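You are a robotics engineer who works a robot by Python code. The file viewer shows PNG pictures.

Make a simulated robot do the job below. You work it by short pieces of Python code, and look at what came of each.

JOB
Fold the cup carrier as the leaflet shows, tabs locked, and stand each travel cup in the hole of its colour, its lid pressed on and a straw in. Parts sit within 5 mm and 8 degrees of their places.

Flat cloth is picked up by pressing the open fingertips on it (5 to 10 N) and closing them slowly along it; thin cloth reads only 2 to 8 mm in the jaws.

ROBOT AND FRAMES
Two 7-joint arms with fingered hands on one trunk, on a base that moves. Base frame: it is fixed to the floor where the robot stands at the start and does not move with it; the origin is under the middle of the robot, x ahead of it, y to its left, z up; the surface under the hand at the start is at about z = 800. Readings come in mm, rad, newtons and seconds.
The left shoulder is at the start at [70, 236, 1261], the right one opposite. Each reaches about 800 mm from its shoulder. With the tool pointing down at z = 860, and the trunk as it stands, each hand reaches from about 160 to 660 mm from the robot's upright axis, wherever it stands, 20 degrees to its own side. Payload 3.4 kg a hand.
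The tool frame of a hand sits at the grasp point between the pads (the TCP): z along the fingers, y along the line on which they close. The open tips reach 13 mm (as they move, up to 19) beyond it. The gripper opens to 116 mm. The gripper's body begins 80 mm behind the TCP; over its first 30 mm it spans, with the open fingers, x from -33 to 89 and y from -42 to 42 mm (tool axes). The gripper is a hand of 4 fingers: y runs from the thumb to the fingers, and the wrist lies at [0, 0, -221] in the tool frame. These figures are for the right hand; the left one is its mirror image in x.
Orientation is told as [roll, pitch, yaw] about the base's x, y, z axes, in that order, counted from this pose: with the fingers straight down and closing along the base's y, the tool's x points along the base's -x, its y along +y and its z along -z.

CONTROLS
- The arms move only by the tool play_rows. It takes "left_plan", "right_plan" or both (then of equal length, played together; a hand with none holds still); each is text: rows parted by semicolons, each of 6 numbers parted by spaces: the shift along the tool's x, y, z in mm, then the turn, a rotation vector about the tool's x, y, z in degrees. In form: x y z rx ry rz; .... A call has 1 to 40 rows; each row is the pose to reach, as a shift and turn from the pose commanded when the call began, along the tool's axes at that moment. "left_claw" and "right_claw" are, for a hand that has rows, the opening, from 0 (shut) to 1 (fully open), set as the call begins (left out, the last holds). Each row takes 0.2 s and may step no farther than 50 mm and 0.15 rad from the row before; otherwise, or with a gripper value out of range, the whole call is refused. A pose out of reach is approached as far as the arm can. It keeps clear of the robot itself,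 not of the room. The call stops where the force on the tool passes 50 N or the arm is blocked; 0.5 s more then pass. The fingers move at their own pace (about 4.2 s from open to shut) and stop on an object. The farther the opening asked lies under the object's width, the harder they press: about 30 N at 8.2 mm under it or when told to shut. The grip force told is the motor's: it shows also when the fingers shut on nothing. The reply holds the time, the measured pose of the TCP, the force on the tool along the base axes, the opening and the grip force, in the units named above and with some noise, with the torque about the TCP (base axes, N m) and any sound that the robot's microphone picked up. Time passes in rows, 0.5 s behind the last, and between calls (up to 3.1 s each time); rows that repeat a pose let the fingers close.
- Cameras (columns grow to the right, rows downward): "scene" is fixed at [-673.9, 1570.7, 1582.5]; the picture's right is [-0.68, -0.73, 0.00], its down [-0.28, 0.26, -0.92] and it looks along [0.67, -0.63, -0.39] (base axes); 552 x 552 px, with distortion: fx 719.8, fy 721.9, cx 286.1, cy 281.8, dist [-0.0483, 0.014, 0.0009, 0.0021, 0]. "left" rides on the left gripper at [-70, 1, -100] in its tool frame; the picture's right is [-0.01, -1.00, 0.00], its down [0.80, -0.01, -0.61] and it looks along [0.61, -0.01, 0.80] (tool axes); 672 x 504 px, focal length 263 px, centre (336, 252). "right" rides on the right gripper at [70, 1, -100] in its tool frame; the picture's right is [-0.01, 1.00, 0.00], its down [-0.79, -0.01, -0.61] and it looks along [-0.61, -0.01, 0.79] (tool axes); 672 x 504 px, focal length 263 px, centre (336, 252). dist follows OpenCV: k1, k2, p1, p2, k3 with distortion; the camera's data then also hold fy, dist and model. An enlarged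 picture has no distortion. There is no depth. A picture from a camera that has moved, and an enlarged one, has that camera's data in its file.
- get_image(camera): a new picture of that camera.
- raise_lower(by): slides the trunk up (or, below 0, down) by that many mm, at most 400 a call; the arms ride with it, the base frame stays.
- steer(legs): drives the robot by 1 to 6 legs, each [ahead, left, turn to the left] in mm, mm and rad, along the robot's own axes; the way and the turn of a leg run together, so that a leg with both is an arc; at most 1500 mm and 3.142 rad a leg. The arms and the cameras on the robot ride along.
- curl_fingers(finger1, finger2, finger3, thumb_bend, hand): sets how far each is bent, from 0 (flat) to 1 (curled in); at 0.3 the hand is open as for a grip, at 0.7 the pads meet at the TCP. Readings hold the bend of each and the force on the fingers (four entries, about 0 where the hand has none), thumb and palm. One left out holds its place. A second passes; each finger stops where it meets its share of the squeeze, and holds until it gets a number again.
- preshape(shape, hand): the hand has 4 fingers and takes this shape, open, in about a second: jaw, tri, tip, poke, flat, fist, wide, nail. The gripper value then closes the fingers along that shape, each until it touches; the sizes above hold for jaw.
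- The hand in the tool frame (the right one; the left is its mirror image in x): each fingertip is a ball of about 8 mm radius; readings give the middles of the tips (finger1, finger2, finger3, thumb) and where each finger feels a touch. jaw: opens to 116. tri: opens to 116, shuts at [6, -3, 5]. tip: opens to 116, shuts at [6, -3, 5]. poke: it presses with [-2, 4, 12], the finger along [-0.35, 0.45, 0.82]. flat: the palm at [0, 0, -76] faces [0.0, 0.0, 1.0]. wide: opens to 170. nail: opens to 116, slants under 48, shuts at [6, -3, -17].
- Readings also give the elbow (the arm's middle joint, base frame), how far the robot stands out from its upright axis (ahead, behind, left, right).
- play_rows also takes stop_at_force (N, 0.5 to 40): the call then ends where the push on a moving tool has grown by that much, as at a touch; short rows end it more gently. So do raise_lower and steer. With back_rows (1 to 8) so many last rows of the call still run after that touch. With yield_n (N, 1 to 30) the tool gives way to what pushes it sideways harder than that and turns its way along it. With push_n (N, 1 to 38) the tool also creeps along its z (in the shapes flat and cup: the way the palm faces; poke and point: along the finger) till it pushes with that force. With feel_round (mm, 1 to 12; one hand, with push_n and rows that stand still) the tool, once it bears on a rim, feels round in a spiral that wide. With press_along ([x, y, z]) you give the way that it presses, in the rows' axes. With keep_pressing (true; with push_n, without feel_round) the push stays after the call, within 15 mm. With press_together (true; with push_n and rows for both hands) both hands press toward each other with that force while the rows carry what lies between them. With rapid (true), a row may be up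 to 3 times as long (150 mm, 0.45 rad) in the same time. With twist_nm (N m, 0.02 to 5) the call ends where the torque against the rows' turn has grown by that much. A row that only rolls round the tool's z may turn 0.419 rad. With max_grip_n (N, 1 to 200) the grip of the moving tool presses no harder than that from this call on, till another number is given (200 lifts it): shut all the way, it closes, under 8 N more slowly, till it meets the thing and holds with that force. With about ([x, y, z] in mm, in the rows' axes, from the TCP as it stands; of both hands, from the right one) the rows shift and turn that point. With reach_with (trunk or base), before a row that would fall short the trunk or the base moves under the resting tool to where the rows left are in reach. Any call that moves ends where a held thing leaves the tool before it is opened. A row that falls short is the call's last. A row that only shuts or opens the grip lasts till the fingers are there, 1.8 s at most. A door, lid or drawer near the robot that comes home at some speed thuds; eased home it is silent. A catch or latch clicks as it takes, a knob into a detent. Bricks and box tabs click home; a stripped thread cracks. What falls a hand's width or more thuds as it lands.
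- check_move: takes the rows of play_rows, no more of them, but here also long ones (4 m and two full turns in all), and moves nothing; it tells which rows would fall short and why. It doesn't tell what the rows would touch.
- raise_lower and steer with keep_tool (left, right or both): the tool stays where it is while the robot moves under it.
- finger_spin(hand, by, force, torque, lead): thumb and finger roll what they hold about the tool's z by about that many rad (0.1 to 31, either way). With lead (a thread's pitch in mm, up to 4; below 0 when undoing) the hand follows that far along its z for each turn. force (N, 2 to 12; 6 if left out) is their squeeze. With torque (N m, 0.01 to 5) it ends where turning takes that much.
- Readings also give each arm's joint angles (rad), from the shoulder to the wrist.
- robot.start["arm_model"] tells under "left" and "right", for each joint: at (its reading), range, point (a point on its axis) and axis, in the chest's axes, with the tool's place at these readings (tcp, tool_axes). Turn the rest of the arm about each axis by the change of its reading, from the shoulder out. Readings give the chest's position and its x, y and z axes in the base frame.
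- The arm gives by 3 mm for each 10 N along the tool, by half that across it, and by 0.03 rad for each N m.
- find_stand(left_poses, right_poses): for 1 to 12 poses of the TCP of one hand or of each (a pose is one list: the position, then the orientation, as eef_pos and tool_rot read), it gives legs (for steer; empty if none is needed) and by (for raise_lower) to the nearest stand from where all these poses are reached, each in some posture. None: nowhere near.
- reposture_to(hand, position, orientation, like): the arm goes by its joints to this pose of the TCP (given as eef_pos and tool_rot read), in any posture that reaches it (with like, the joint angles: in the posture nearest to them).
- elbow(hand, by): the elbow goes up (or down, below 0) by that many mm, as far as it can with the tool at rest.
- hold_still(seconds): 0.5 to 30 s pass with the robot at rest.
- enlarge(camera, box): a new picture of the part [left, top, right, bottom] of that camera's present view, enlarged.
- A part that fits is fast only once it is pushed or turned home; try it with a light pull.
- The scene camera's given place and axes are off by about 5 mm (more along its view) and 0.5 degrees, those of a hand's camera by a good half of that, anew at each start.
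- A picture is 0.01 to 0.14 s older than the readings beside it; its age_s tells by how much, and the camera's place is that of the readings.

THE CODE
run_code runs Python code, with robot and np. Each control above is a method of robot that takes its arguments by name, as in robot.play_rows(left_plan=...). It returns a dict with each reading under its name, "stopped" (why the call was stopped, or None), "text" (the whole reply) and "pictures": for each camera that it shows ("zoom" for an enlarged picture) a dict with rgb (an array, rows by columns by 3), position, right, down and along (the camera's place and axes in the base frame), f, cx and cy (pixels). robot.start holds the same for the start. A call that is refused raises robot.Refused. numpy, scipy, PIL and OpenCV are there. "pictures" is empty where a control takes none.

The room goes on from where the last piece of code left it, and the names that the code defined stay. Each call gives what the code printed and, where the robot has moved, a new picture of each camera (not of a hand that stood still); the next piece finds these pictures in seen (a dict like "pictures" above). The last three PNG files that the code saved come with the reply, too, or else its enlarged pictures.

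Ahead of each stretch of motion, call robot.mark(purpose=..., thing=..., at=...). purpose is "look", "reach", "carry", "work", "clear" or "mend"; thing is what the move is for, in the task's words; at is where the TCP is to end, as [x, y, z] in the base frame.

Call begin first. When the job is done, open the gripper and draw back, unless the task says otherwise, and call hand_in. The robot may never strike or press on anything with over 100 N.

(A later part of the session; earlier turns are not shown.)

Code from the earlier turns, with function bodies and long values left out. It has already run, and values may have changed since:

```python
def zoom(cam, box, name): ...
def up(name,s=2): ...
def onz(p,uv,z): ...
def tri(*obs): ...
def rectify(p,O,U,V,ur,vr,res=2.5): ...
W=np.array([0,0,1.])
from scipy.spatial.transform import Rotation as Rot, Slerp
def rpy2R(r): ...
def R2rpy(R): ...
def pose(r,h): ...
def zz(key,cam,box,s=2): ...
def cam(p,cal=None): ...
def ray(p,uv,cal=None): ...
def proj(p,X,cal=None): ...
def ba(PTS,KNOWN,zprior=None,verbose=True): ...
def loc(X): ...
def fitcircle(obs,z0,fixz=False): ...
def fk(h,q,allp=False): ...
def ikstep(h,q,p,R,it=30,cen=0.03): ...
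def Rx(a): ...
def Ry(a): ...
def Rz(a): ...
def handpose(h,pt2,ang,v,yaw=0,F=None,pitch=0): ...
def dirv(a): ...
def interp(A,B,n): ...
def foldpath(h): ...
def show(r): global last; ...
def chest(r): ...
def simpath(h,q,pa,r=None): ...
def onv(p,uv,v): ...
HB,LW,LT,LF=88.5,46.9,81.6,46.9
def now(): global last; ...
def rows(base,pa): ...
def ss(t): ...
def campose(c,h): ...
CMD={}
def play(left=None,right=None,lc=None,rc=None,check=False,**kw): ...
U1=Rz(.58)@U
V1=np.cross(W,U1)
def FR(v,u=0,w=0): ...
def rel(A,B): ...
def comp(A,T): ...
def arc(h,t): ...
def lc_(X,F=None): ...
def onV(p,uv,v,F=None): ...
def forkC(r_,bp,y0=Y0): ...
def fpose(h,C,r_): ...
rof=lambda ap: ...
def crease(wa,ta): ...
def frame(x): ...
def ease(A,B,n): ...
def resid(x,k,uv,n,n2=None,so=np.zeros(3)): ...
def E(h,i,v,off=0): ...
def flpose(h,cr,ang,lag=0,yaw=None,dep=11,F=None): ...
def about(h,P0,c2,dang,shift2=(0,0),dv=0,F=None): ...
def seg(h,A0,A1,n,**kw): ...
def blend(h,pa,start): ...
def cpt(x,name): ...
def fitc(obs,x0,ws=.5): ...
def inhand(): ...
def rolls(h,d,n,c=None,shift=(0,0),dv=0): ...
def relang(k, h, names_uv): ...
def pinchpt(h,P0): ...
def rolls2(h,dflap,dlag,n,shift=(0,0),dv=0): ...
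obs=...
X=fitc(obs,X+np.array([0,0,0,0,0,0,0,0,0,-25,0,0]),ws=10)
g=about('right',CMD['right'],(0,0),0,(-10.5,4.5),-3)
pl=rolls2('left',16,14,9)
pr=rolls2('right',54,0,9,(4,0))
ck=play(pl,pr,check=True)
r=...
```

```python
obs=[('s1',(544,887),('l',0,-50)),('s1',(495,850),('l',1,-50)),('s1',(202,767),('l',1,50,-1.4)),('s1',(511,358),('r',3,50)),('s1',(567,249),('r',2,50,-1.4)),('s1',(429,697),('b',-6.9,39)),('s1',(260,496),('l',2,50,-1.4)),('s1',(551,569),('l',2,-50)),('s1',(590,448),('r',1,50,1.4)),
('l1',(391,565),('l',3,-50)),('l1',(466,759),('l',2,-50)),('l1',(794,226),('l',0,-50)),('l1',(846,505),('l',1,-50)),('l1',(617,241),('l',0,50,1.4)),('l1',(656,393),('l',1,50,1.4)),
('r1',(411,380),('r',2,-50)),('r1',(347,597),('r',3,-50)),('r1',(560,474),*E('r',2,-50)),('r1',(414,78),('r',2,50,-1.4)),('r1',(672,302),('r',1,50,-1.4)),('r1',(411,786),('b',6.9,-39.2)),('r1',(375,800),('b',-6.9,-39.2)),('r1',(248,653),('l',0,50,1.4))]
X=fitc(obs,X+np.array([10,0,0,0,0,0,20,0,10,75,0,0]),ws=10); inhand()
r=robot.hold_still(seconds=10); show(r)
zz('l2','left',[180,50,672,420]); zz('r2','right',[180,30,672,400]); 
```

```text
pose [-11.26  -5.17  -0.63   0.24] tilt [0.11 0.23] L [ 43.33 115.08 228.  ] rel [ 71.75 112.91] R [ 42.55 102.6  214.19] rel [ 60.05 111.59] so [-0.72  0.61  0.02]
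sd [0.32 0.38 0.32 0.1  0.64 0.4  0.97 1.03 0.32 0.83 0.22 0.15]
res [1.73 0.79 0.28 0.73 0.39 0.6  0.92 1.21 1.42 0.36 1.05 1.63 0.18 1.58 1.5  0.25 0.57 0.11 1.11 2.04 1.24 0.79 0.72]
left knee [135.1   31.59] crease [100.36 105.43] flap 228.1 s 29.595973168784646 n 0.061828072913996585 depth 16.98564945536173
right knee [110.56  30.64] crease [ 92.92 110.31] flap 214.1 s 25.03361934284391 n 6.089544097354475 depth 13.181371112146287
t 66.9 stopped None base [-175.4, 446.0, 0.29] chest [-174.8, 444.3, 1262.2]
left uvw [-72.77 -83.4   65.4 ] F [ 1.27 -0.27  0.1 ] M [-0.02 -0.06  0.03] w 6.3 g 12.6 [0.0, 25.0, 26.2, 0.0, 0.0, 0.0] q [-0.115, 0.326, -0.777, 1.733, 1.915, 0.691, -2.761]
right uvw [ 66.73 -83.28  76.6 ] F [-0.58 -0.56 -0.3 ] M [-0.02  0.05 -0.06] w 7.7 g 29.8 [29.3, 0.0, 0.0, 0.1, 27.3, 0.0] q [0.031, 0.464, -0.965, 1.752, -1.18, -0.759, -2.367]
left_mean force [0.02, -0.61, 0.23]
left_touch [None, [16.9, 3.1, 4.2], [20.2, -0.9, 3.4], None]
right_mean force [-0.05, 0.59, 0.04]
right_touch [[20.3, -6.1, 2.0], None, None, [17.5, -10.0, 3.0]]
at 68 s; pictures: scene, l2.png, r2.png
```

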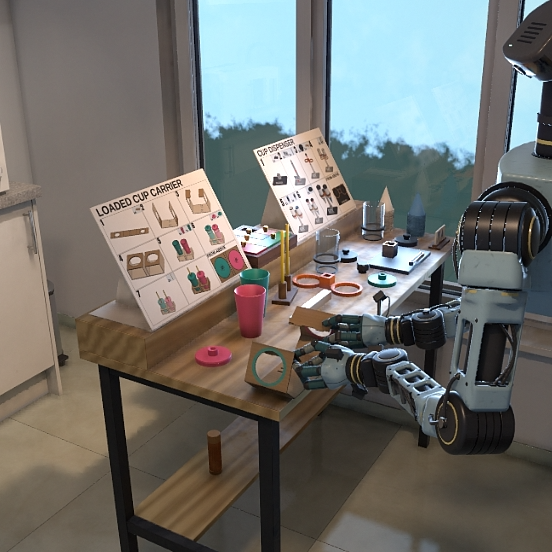

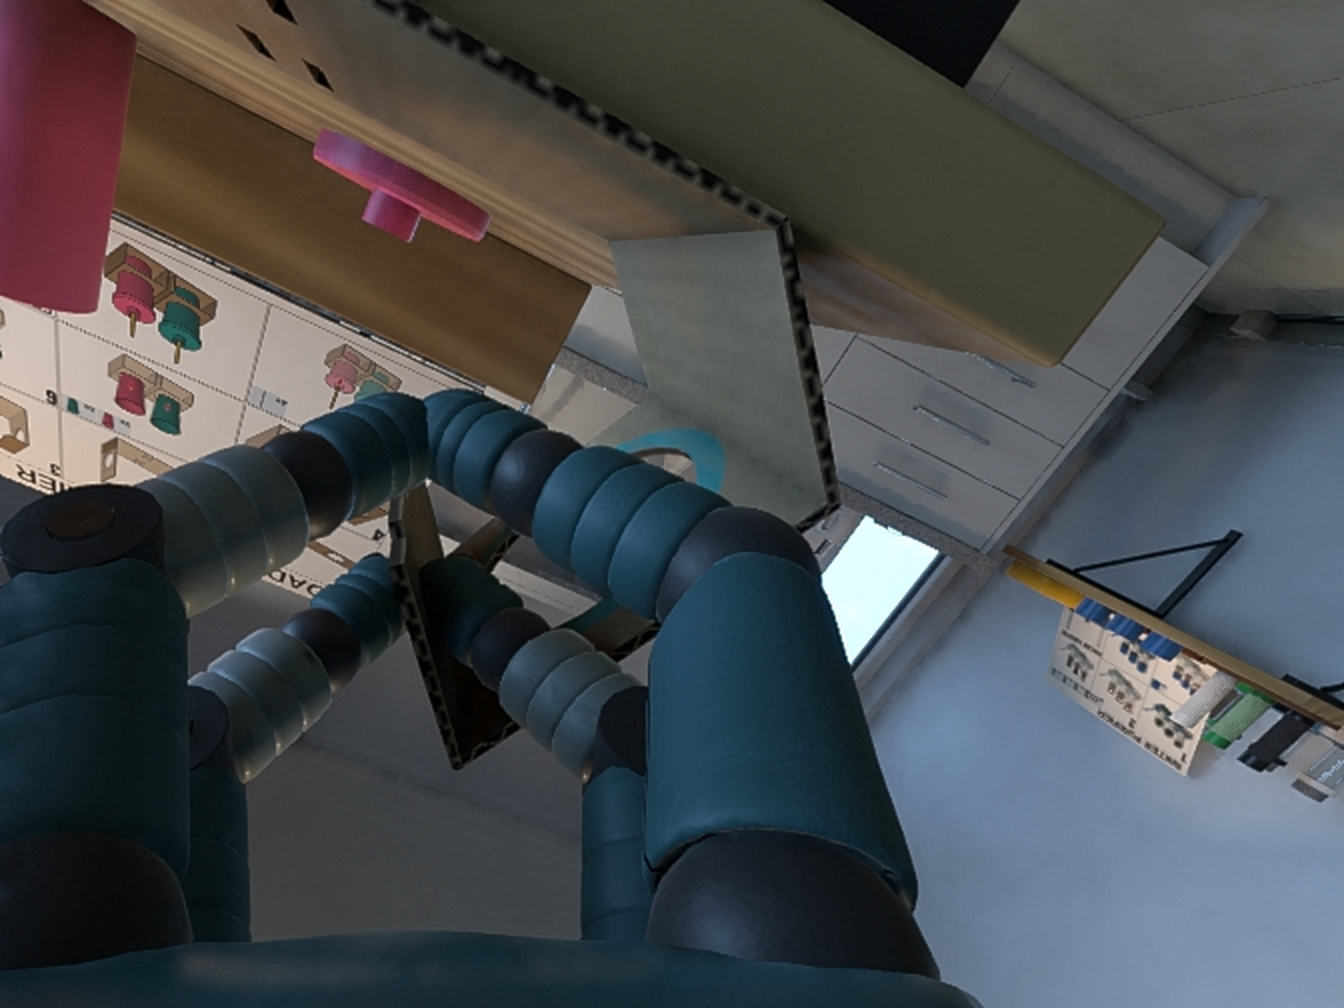

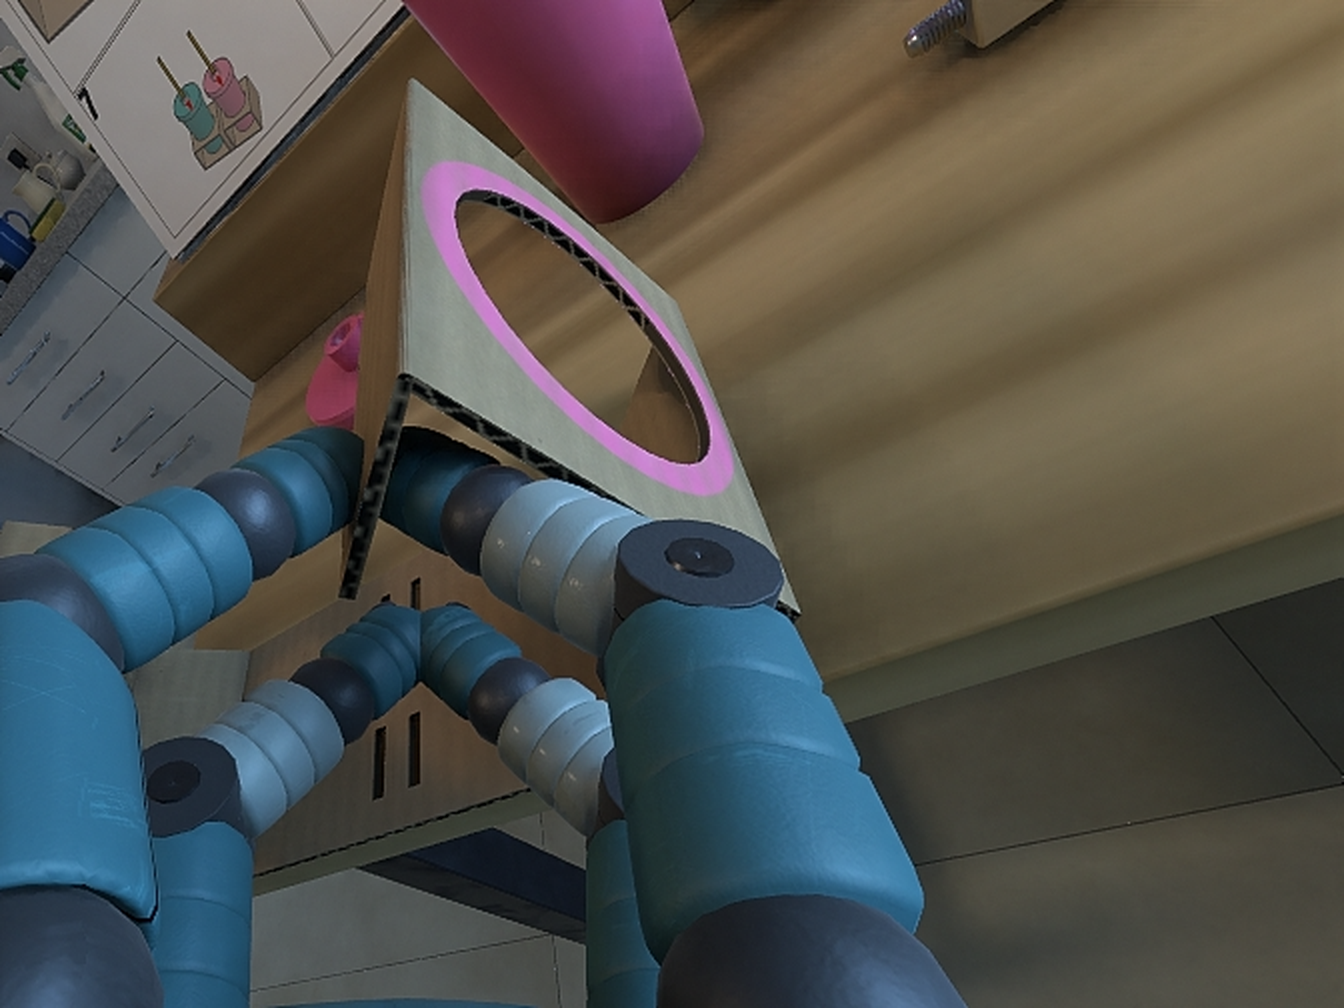

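```python
CRS={'left':(99.5,106),'right':(93,110.5)}
robot.mark(purpose='clear',thing='cup carrier',at=CMD['right'][0].tolist())
r=play(rolls2('left',-36,-14,7),rolls2('right',-36,-12,7))
F3=frame([-10,-5,0,0.2])
def toppose(h,wa,ta,dep=11,yaw=15,F=None,off=(0,0),a=51.5):
    return handpose(h,np.array([HB,0])+LW*dirv(wa)+a*dirv(ta)+np.array(off),ta,-50+dep,yaw,F=F or F3)
pa={}
for h,ta in (('left',110),('right',98)):
    g=toppose(h,46,ta,dep=-22); A=CMD[h]; sl=Slerp([0,1],Rot.from_matrix([A[1],g[1]])); d=g[0]-A[0]; dv=(d@V1)*V1
    pa[h]=[]
    for t in np.linspace(0,1,19)[1:]:
        M=about(h,A,CRS[h],-20*ss(t/.35))           # follow the flap as it springs open
        b=ss((t-.3)/.7); sl=Slerp([0,1],Rot.from_matrix([M[1],g[1]]))
        bb=.5*b+.5*np.clip((t-.3)/.7,0,1)
        pa[h].append((M[0]+(g[0]-dv-M[0])*b+dv*ss((t-.12)/.4),sl(bb).as_matrix()))
ck=play(pa['left'],pa['right'],check=True)
if ck['text'].startswith('every') and not r['stopped']:
    robot.mark(purpose='reach',thing='cup carrier',at=pa['right'][-1][0].tolist())
    r=play(pa['left'],pa['right'],lc=32,rc=32)
zz('s1','scene',[215,270,375,430]); zz('l1','left',[180,50,672,420]); zz('r1','right',[180,0,672,370]); 
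```

```text
t 69.9 stopped None base [-175.4, 446.0, 0.29] chest [-174.8, 444.2, 1262.2]
left uvw [-52.64 -81.65  91.9 ] F [0.28 0.23 0.7 ] M [-0.01 -0.01  0.05] w 5.5 g 12.0 [0.0, 24.7, 24.2, 0.0, 0.1, 0.1] q [-0.122, 0.346, -0.759, 1.707, 1.546, 0.548, -1.583]
right uvw [ 52.99 -83.9  103.  ] F [0.1 0.7 0.2] M [ 0.01  0.03 -0.05] w 7.7 g 30.2 [27.2, 0.0, 0.0, 0.1, 27.4, 0.0] q [0.017, 0.457, -0.951, 1.698, -1.569, -0.693, -1.241]
left_touch [None, [18.5, 2.5, 4.4], [19.4, 0.0, 4.4], None]
right_touch [[19.8, -6.9, 2.4], None, None, [17.6, -10.1, 2.4]]
left joints allow a turn about the tool's z of [1.396, -4.538]
right joints allow a turn about the tool's z of [4.189, -1.745]
left err [ 0.1   1.13 -0.63] [0.08 0.01 0.15]
right err [ 0.86  0.82 -0.05] [ 0.16 -0.09 -0.25]
every row is in reach
left fingertips at the last pose, as now bent (base frame): [[219.0, 680.0, 901.0], [228.0, 698.0, 868.0], [232.0, 687.0, 864.0], [223.0, 671.0, 898.0]]
right fingertips at the last pose, as now bent (base frame): [[296.0, 473.0, 867.0], [285.0, 482.0, 903.0], [288.0, 474.0, 904.0], [300.0, 462.0, 870.0]]
t 74.2 stopped None base [-175.4, 446.0, 0.29] chest [-175.3, 444.1, 1261.8]
left uvw [-113.3  -116.64   80.5 ] F [-0.28 -0.23  0.3 ] M [ 0.   -0.02 -0.01] w 33.2 g 0.1 [0.0, 0.0, 0.1, 0.1, 0.1, 0.1] q [-0.012, 0.436, -1.009, 1.424, 1.192, 1.119, 0.396]
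right uvw [ 104.71 -114.9    81.9 ] F [0.15 0.16 1.9 ] M [ 0.02 -0.07 -0.03] w 32.8 g 0.1 [0.0, 0.0, 0.0, 0.0, 1.7, 0.0] q [0.061, 0.408, -1.114, 1.388, -1.866, -1.203, 0.553]
right_touch [None, None, None, [26.2, -25.5, 0.7]]
left joints allow a turn about the tool's z of [4.014, -2.618]
right joints allow a turn about the tool's z of [2.443, -4.014]
left err [-0.18  0.7   1.08] [-0.09  0.04 -0.13]
right err [-0.16 -0.52 -0.05] [-0.09 -0.16 -0.17]
at 74 s; pictures: scene, right, left, s1.png, l1.png, r1.png
```

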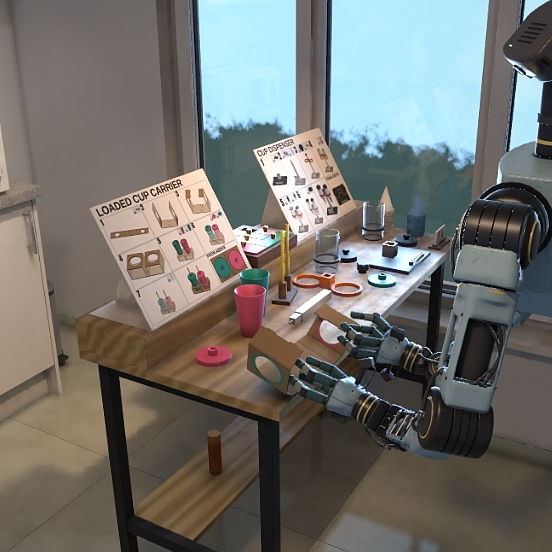

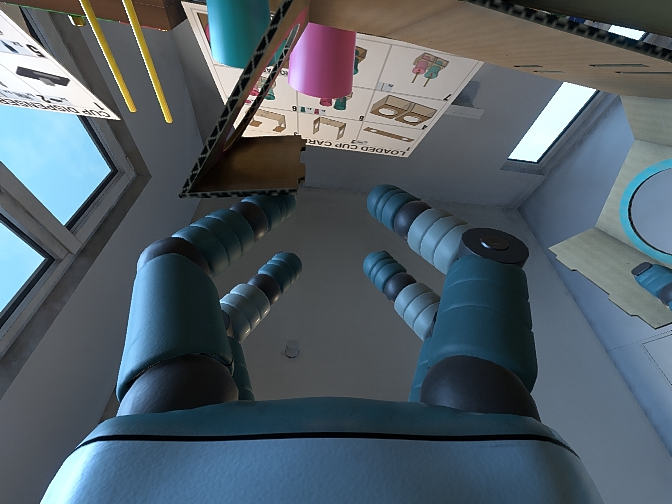

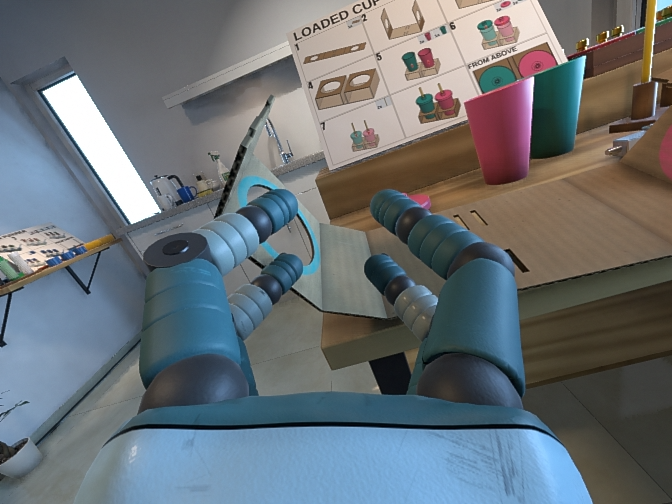

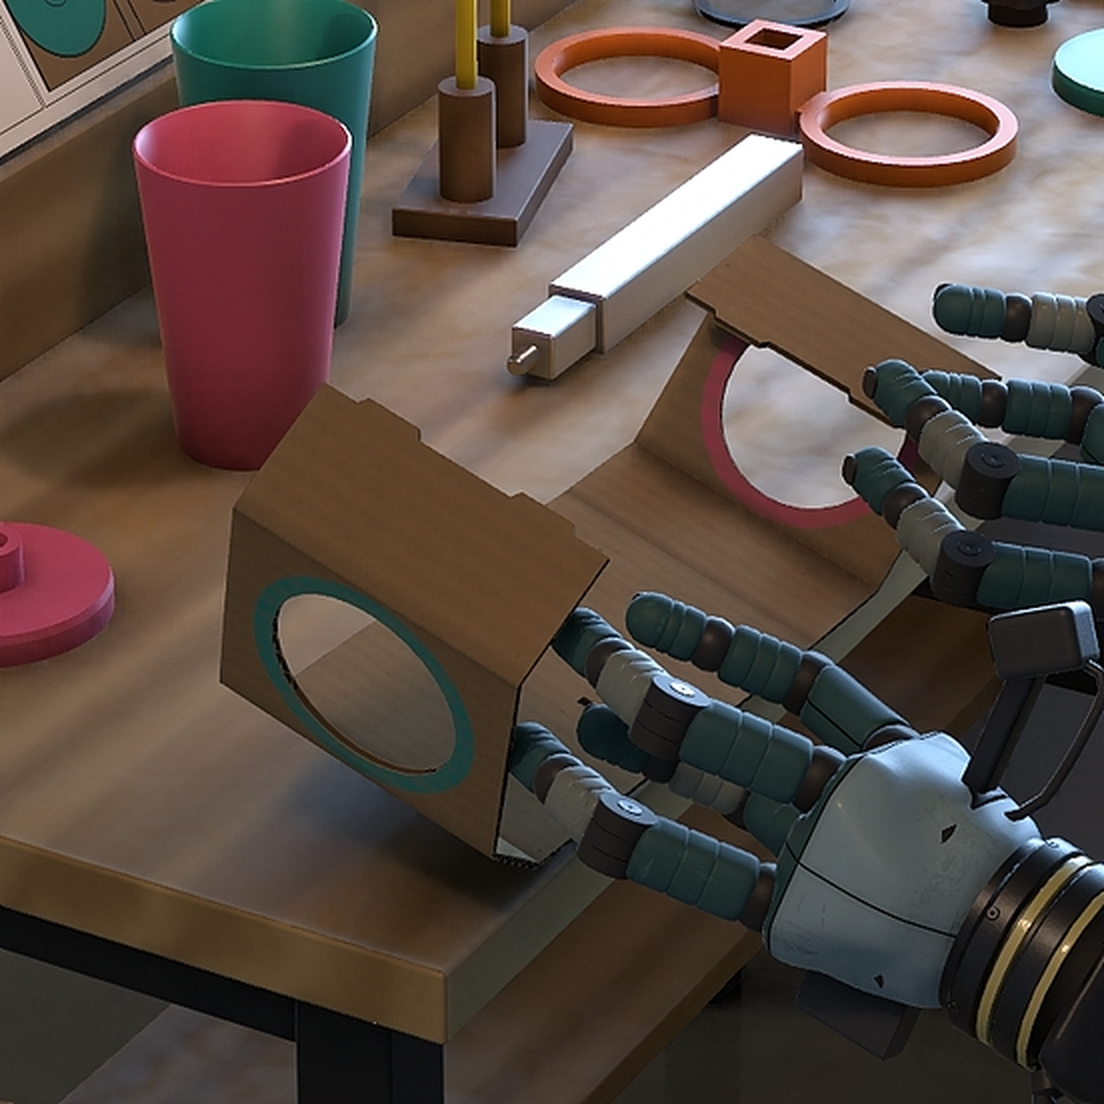

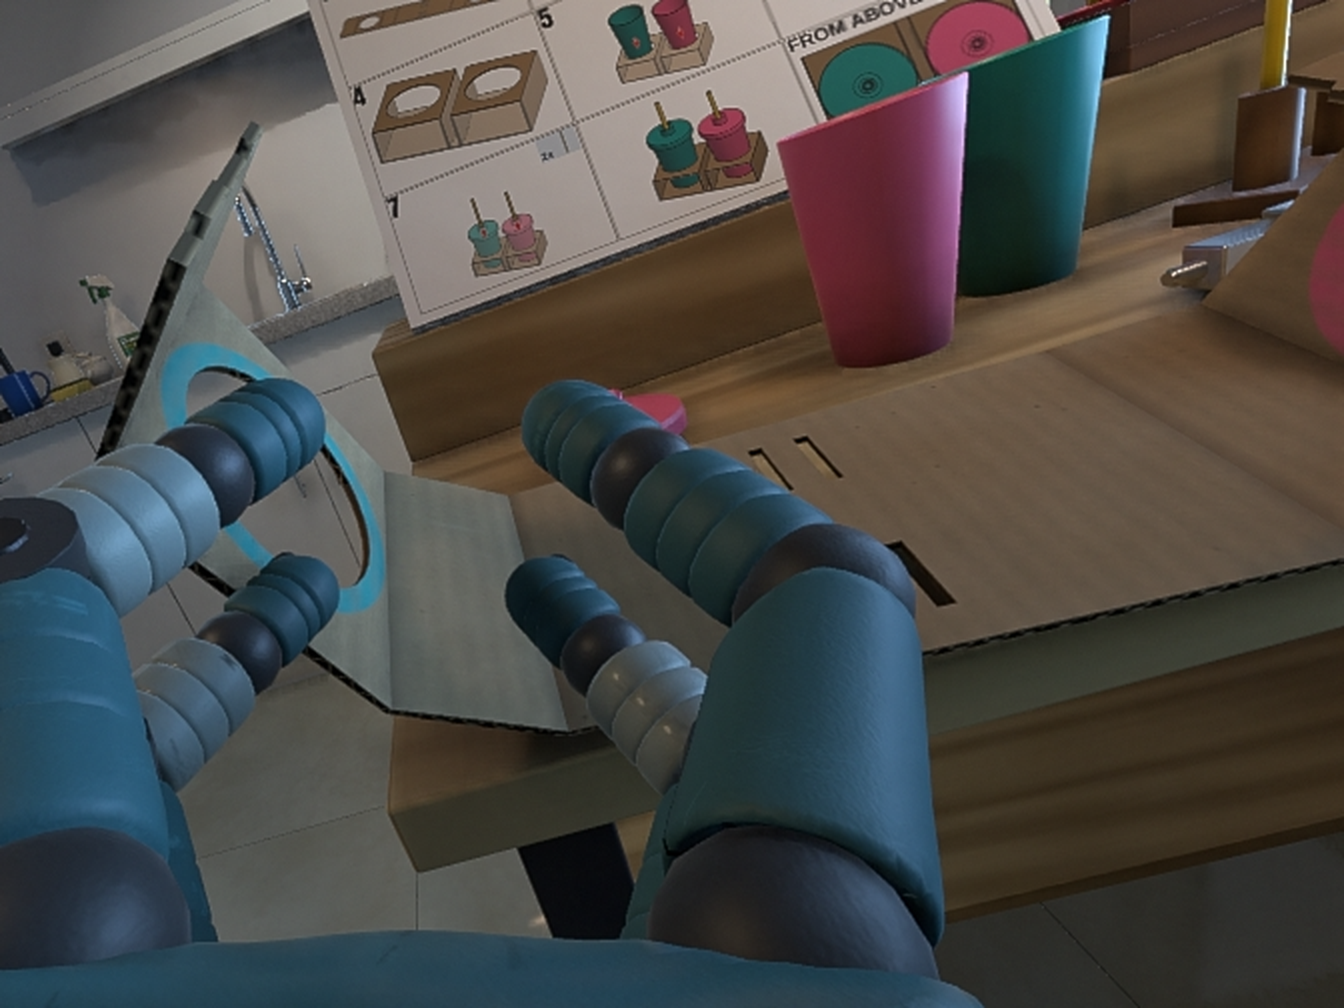

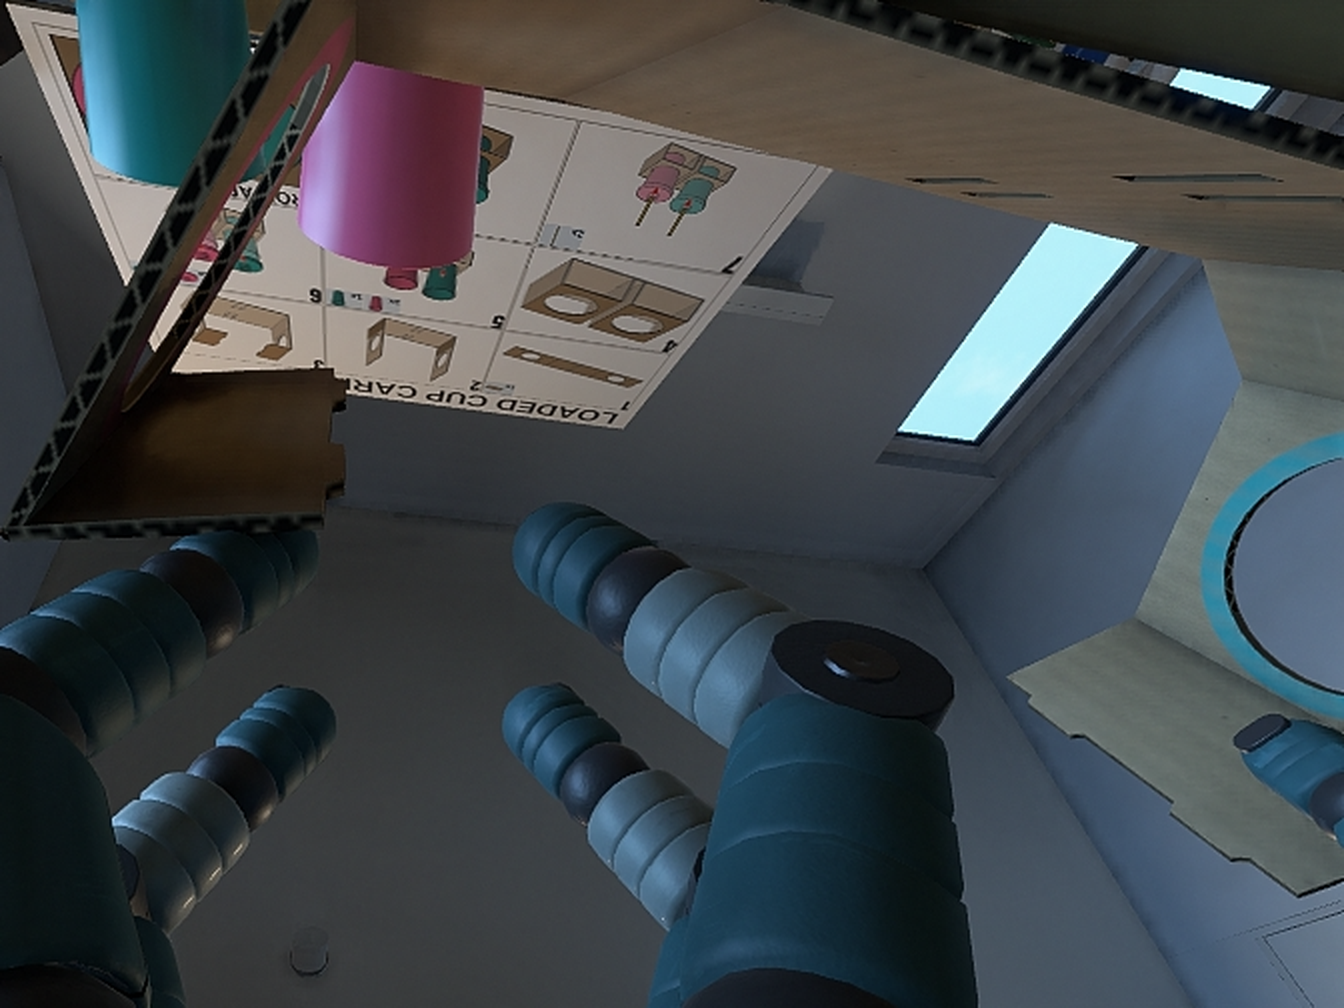

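```python
obs=[('s1',(495,857),('l',1,-50)),('s1',(220,681),('l',1,50,-1.4)),('s1',(233,508),('l',2,50,-1.4)),('s1',(327,382),('l',3,50,-1.4)),('s1',(608,559),('l',3,-50)),('s1',(519,685),('l',2,-50)),('s1',(636,441),('r',1,50,1.4)),('s1',(757,234),('r',2,50,-1.4)),('s1',(686,293),('r',3,50)),('s1',(880,590),('r',1,-50)),
('l1',(175,265),('l',3,-50)),('l1',(256,124),('l',3,50)),('l1',(203,285),('l',2,50,1.4)),('l1',(385,472),('l',1,50,1.4)),('l1',(507,495),('l',0,50,1.4)),('l1',(390,712),('l',1,-50)),('l1',(568,733),('l',0,-50)),('l1',(1045,350),('r',0,50,1.4)),('l1',(1204,302),('r',1,50,1.4)),('l1',(947,605),('b',6.9,-39.2)),('l1',(800,436),('b',6.9,39.2)),
('r1',(12,530),('r',2,-50)),('r1',(324,521),('r',3,-50)),('r1',(290,10),*E('r',2,-50)),('r1',(1300,895),('l',3,-50,1.4)),('r1',(1008,677),('l',3,50,1.4)),('r1',(1135,619),('l',2,50,1.4)),('r1',(1242,378),('l',1,50,1.4)),('r1',(1202,257),('l',0,50,1.4)),('r1',(355,60),('r',1,50,1.4))]
X=fitc(obs,[0,-20,10,0,30,80,130,15,60,170],ws=50)
for h in 'lr':
    for v in (-50,50): print(h,v,[lc_(cpt(X,(h,i,v))).round(0).tolist() for i in range(4)])
def tipsw(h,r=None):
    p,R=CMD[h]; return np.array([lc_(p+R@np.array(t)) for t in (r or last)[h+'_fingertips']])
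print(tipsw('left'),tipsw('right'))
```

```text
pose [-10.1   -7.83  17.59  -1.67] tilt [ 2.59 17.87] L [ 32.69  70.26 137.14] rel [37.57 66.87] R [  0.79  61.38 190.05] rel [ 60.6  128.67] so [-0.45  0.07 -0.9 ]
sd [0.21 0.3  0.31 0.11 0.73 0.36 0.62 1.04 0.46 0.81 0.24 0.13]
res [0.29 0.52 0.14 0.6  0.81 0.68 0.76 0.87 0.32 0.18 0.75 0.82 1.26 1.47 1.04 1.19 0.75 0.76 0.23 0.82 0.96 0.79 0.35 1.39 0.26 0.45 0.72 0.57 1.14 2.37]
l -50 [[-101.0, -53.0, 6.0], [-139.0, -59.0, 32.0], [-164.0, -82.0, 106.0], [-131.0, -92.0, 133.0]]
l 50 [[-96.0, 42.0, 37.0], [-135.0, 36.0, 63.0], [-160.0, 13.0, 137.0], [-127.0, 3.0, 164.0]]
r -50 [[76.0, -58.0, -2.0], [123.0, -60.0, -3.0], [165.0, -83.0, 63.0], [121.0, -79.0, 58.0]]
r 50 [[80.0, 37.0, 29.0], [127.0, 36.0, 27.0], [169.0, 12.0, 94.0], [125.0, 16.0, 88.0]]
[[-129.65  -83.48  107.66]
 [-141.94  -73.14   72.55]
 [ -97.11  -73.4    56.23]
 [ -84.44  -82.46   90.67]] [[ 83.66 -72.31  63.07]
 [ 77.71 -81.82  99.18]
 [125.85 -82.58 105.9 ]
 [130.46 -72.87  69.24]]
at 74 s; pictures: none, as the robot has not moved
```

```python
A=CMD['right']
pr=[(A[0]+V1*25*ss(t/.7)+W*(3*ss(t/.5)+22*ss((t-.35)/.65)),A[1]) for t in np.linspace(0,1,9)[1:]]
robot.mark(purpose='mend',thing='cup carrier',at=pr[-1][0].tolist())
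r=play(right=pr)
zz('s1','scene',[215,270,375,430]); zz('l1','left',[180,50,672,420]); zz('r1','right',[130,0,672,370]); 
```

```text
t 76.2 stopped None base [-175.4, 446.0, 0.29] chest [-174.9, 444.4, 1261.8]
left uvw [-113.7  -116.94   80.  ] F [ 0.46 -0.55 -0.3 ] M [-0.01  0.    0.  ] w 33.2 g 0.0 [0.0, 0.0, 0.0, 0.0, 0.1, 0.1] q [-0.014, 0.438, -1.009, 1.424, 1.19, 1.121, 0.396]
right uvw [105.2  -88.97 107.8 ] F [-0.32 -0.74  1.  ] M [ 0.02 -0.03  0.01] w 33.6 g 0.1 [0.1, 0.1, 0.0, 0.0, 0.5, 0.0] q [0.094, 0.429, -1.073, 1.466, -1.813, -1.126, 0.496]
right_touch [None, None, None, [24.8, -19.7, 3.2]]
right joints allow a turn about the tool's z of [2.443, -4.014]
right err [0.59 0.41 0.85] [-0.18 -0.08  0.  ]
at 76 s; pictures: scene, right, s1.png, l1.png, r1.png
```

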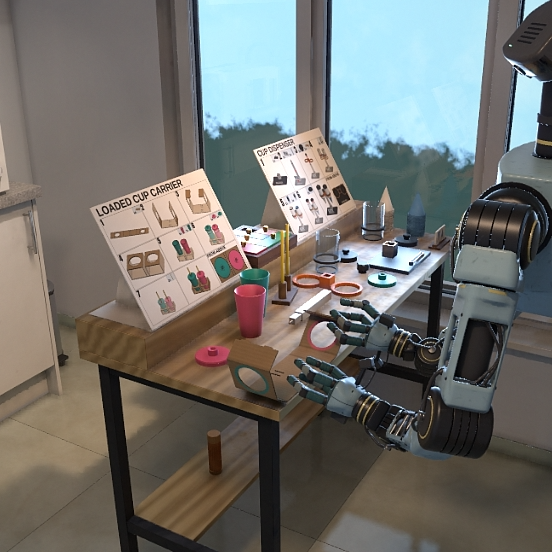

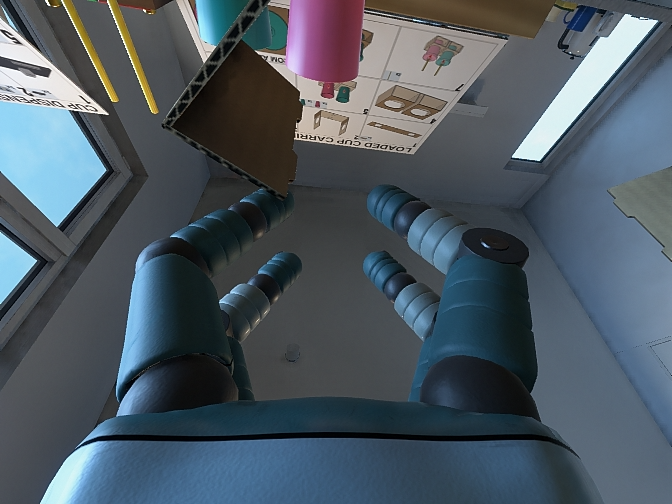

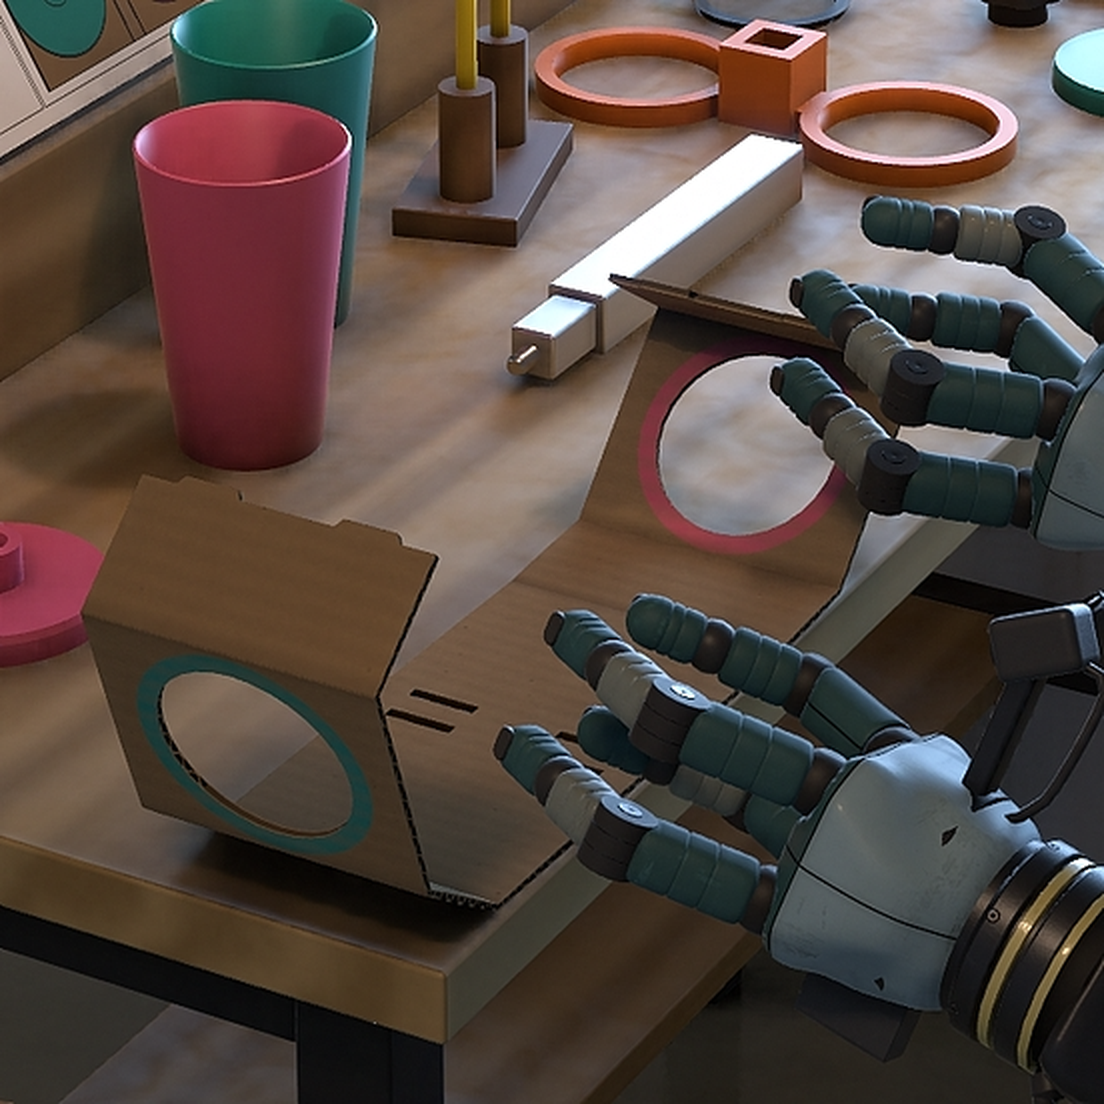

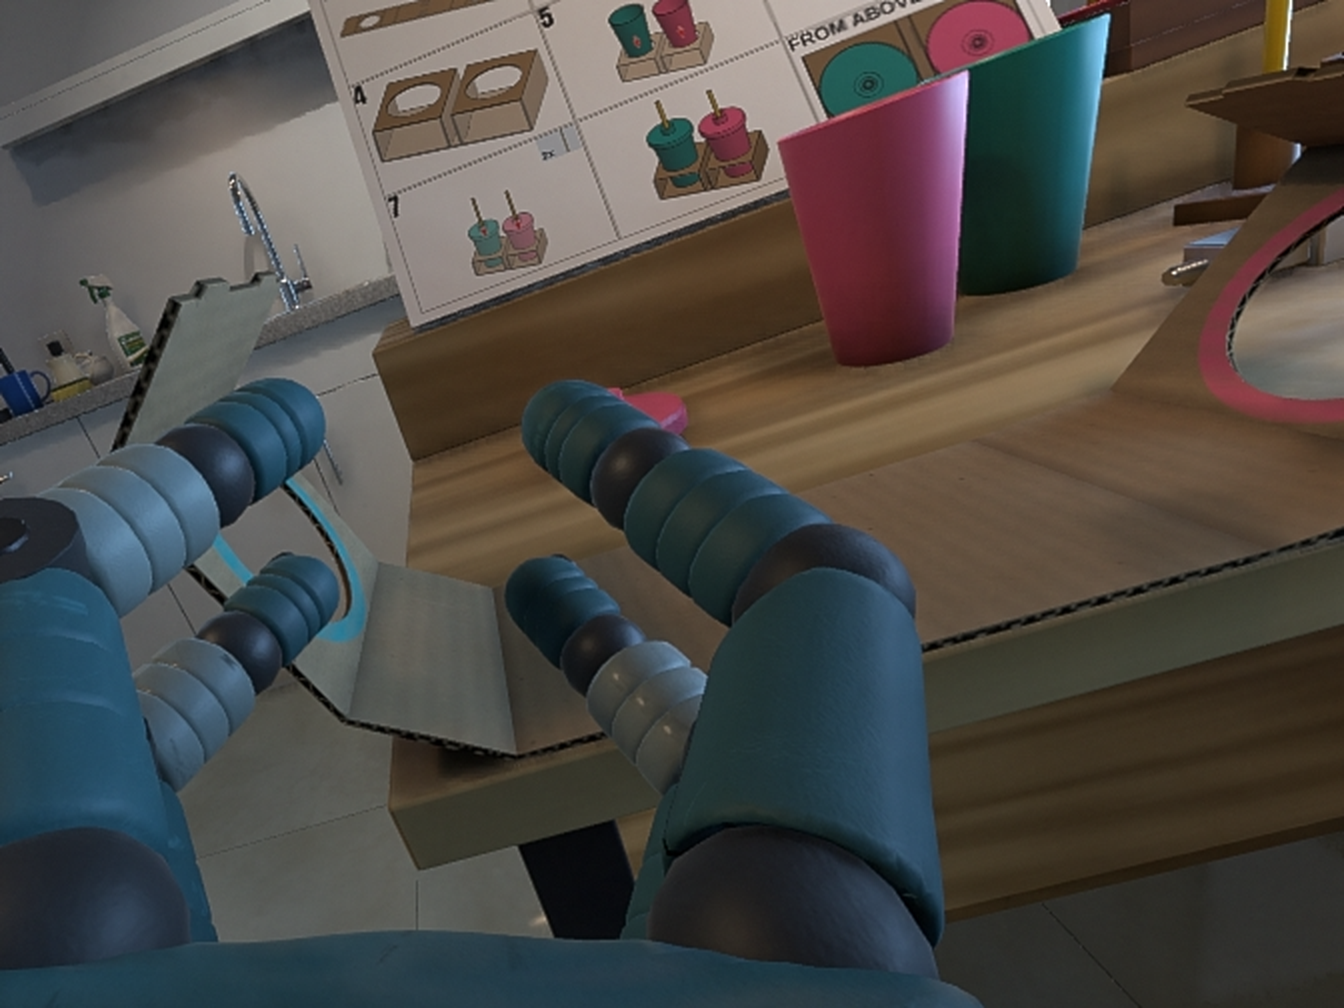

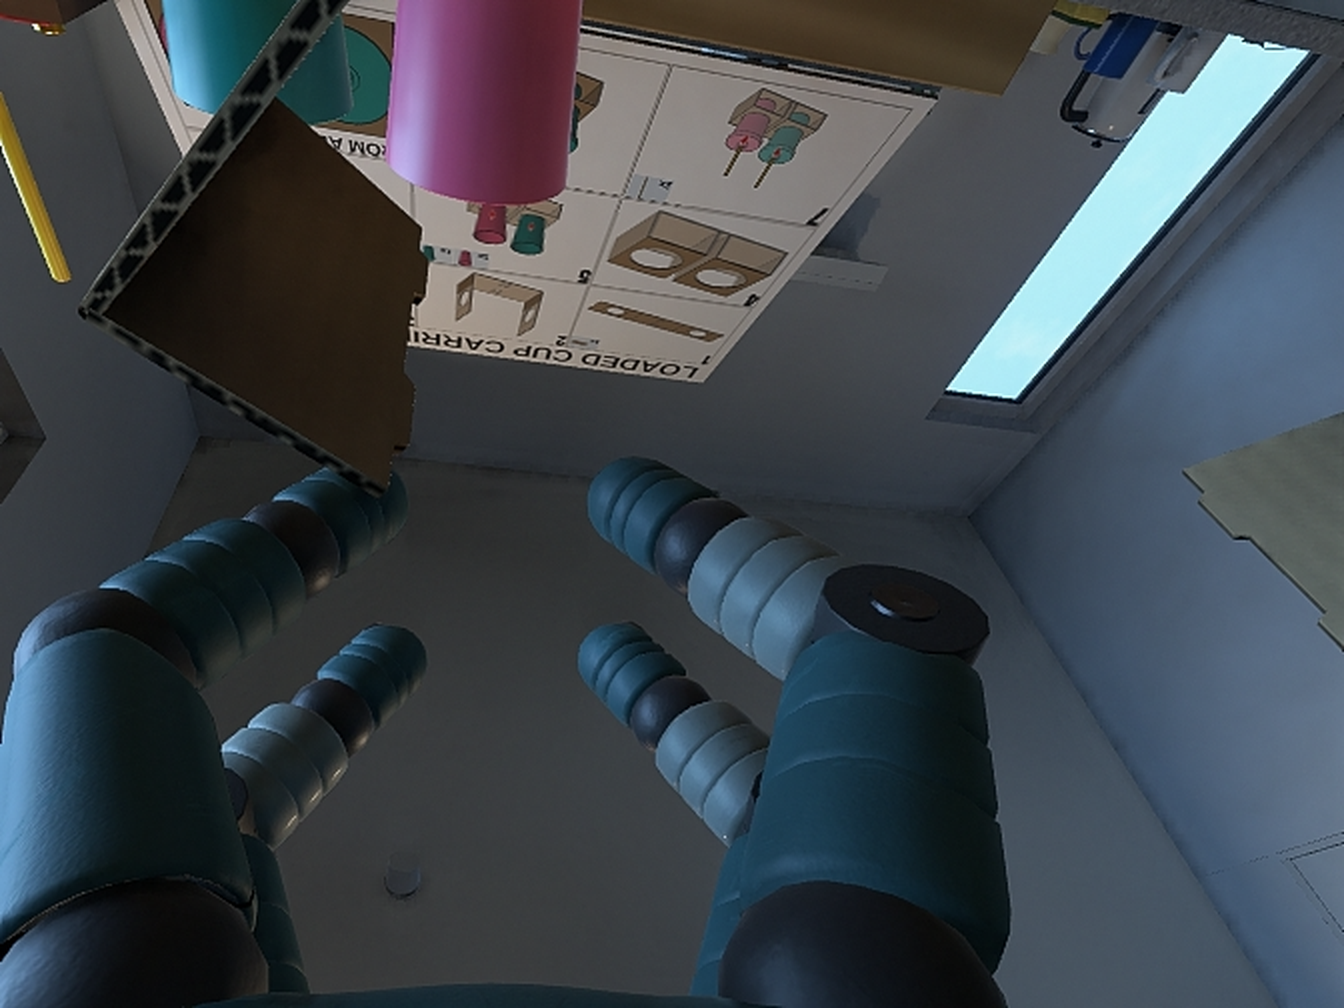

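```python
obs=[('s1',(431,893),('l',1,-50)),('s1',(496,904),('l',0,-50)),('s1',(142,806),('l',1,50,-1.4)),('s1',(82,611),('l',2,50,-1.4)),('s1',(143,474),('l',3,50,-1.4)),('s1',(437,556),('l',3,-50)),('s1',(379,697),('l',2,-50)),('s1',(580,519),('r',1,50,1.4)),('s1',(657,308),('r',2,50,1.4)),('s1',(610,276),('r',3,50)),('s1',(842,588),('r',1,-50)),('s1',(413,692),('b',6.9,39.2)),
('l1',(175,299),('l',3,-50)),('l1',(274,273),('l',3,50,1.4)),('l1',(379,561),('l',1,50,1.4)),('l1',(492,588),('l',0,50,1.4)),('l1',(346,719),('l',1,-50)),('l1',(516,756),('l',0,-50)),('l1',(977,440),('r',0,50,1.4)),('l1',(1111,390),('r',1,50,1.4)),('l1',(1304,146),('r',2,50,1.4)),('l1',(1188,102),('r',3,50)),
('r1',(90,310),('r',2,-50)),('r1',(384,492),('r',3,-50)),('r1',(318,10),*E('r',2,-50)),('r1',(1184,471),('l',3,50,1.4)),('r1',(421,232),('r',3,50,1.4))]
X=fitc(obs,[-20,0,0,0,33,70,137,15,60,150],ws=5)
for h in 'lr':
    for v in (-50,): print(h,v,[lc_(cpt(X,(h,i,v))).round(0).tolist() for i in range(4)])
print(tipsw('left'),tipsw('right'))
F3=frame(X)
g0=toppose('left',X[4],X[5],dep=-22); g=toppose('left',X[4],X[5],dep=11)
A=CMD['left'];B=CMD['right'];sl=Slerp([0,1],Rot.from_matrix([A[1],g[1]]));d=g[0]-A[0];dv=(d@F3[2])*F3[2]
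ts=np.linspace(0,1,13)[1:]
pl=[(A[0]+(d-dv)*ss(t/.68)+dv*ss((t-.55)/.45),sl(ss(t/.68)).as_matrix()) for t in ts]
pr=[(B[0]+W*62*ss(t/.7)+V1*5*ss(t/.2)-U1*14*ss(t/.7),B[1]) for t in ts]
ck=play(pl,pr,check=True)
```

```text
pose [-25.92   0.13  -0.83  -1.22] tilt [0.09 0.01] L [ 33.33  70.86 136.97] rel [37.53 66.12] R [  2.94  47.97 145.41] rel [45.03 97.44] so [-1.64  0.79  0.25]
sd [0.26 0.37 0.38 0.07 0.7  0.39 0.7  1.02 0.42 0.6  0.24 0.13]
res [0.43 1.31 0.3  0.68 0.9  0.7  0.33 0.37 1.63 0.47 1.67 0.48 1.41 2.5  1.05 0.92 1.05 0.61 2.07 0.55 1.21 1.27 0.87 0.8  1.39 1.06 0.84]
l -50 [[-115.0, -48.0, -1.0], [-155.0, -47.0, 25.0], [-181.0, -47.0, 102.0], [-149.0, -47.0, 132.0]]
r -50 [[62.0, -52.0, -1.0], [108.0, -53.0, 1.0], [163.0, -54.0, 62.0], [127.0, -53.0, 87.0]]
[[-129.65  -83.48  107.66]
 [-141.94  -73.14   72.55]
 [ -97.11  -73.4    56.23]
 [ -84.44  -82.46   90.67]] [[ 83.66 -47.31  88.07]
 [ 77.71 -56.82 124.18]
 [125.85 -57.58 130.9 ]
 [130.46 -47.87  94.24]]
every row is in reach
left fingertips at the last pose, as now bent (base frame): [[238.0, 778.0, 885.0], [250.0, 769.0, 850.0], [263.0, 725.0, 866.0], [251.0, 735.0, 901.0]]
right fingertips at the last pose, as now bent (base frame): [[315.0, 520.0, 951.0], [305.0, 523.0, 988.0], [318.0, 477.0, 994.0], [329.0, 475.0, 958.0]]
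at 76 s; pictures: scene
```

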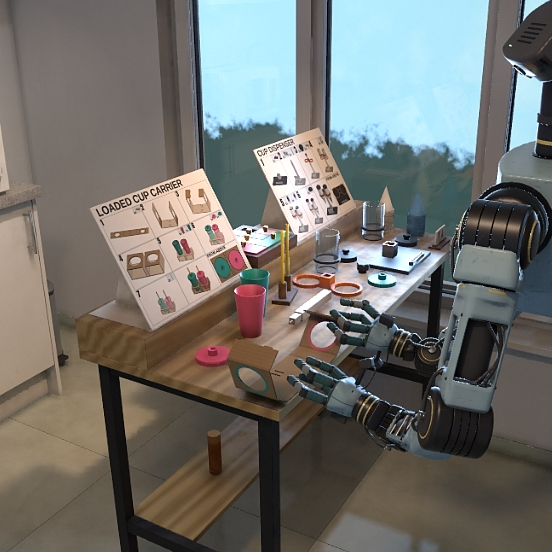

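```python
robot.mark(purpose='reach',thing='cup carrier',at=g[0].tolist())
r=play(left=pl,lc=18)
r=play(left=[g]*4,lc=0,max_grip_n=30); print(r['left_fingertips'])
robot.mark(purpose='clear',thing='cup carrier',at=pr[-1][0].tolist())
r=play(right=pr[:9])
zz('s1','scene',[215,270,375,430]); zz('l1','left',[180,50,672,420]);
```

```text
t 79.2 stopped None base [-175.4, 446.0, 0.29] chest [-174.7, 444.7, 1259.9]
left uvw [-170.42  -76.43   71.8 ] F [ 0.22  0.04 -0.5 ] M [0.02 0.01 0.01] w 18.0 g 0.0 [0.1, 0.0, 0.0, 0.1, 0.0, 0.0] q [0.068, 0.431, -0.976, 1.316, 1.314, 1.18, 1.108]
right uvw [105.2  -88.97 108.  ] F [1.1  0.19 0.4 ] M [ 0.02 -0.05  0.  ] w 32.7 g 0.0 [0.0, 0.0, 0.0, 0.0, 0.5, 0.0] q [0.094, 0.429, -1.073, 1.468, -1.813, -1.126, 0.494]
right_touch [None, None, None, [24.0, -19.9, 2.8]]
left joints allow a turn about the tool's z of [4.538, -1.92]
left err [ 0.44 -0.07  0.1 ] [-0.05  0.01  0.18]
t 81.3 stopped None base [-175.4, 446.0, 0.29] chest [-174.7, 444.8, 1259.9]
left uvw [-170.65  -76.15   71.5 ] F [ 0.01 -1.36  0.6 ] M [-0.01  0.03  0.07] w 1.0 g 30.6 [26.9, 26.3, 25.6, 0.0, 27.4, 0.0] q [0.068, 0.429, -0.976, 1.314, 1.316, 1.178, 1.107]
right uvw [105.14 -88.84 108.  ] F [0.63 0.02 0.9 ] M [-0.   -0.01 -0.02] w 33.2 g 0.1 [0.1, 0.0, 0.1, 0.1, 0.6, 0.0] q [0.094, 0.429, -1.073, 1.468, -1.813, -1.126, 0.494]
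left_mean force [0.07, 0.21, -0.02]
left_touch [[-19.5, 1.6, 4.3], [18.4, 2.3, 3.5], [18.3, -0.6, 4.3], [-19.0, -1.2, 3.4]]
right_mean force [-0.05, -0.25, 0.47]
right_touch [None, None, None, [24.3, -21.4, 2.7]]
left joints allow a turn about the tool's z of [4.538, -1.92]
left err [ 0.21  0.21 -0.2 ] [-0.08  0.05  0.18]
[[-18.8, 6.0, 3.9], [19.1, 7.7, 3.8], [18.4, -5.9, 4.2], [-19.2, -6.4, 2.2]]
t 83.5 stopped None base [-175.4, 446.0, 0.29] chest [-174.6, 444.8, 1259.9]
left uvw [-170.55  -76.18   71.5 ] F [-0.4 -0.3  0. ] M [-0.03 -0.    0.04] w 1.0 g 29.6 [26.9, 26.4, 26.1, 0.1, 27.2, 0.0] q [0.068, 0.431, -0.976, 1.314, 1.316, 1.178, 1.108]
right uvw [ 90.98 -85.58 169.9 ] F [-0.83  0.35  0.2 ] M [ 0.02 -0.01 -0.01] w 32.5 g 0.1 [0.0, 0.1, 0.0, 0.1, 0.0, 0.0] q [0.068, 0.463, -1.016, 1.716, -1.712, -1.042, 0.274]
left_touch [[-18.7, 1.9, 4.4], [19.4, 1.9, 5.0], [19.2, -1.2, 4.5], [-19.4, -1.0, 2.7]]
right joints allow a turn about the tool's z of [2.618, -3.316]
right err [ 0.42 -1.06  0.95] [-0.16 -0.05 -0.05]
at 84 s; pictures: scene, right, left, s1.png, l1.png
```

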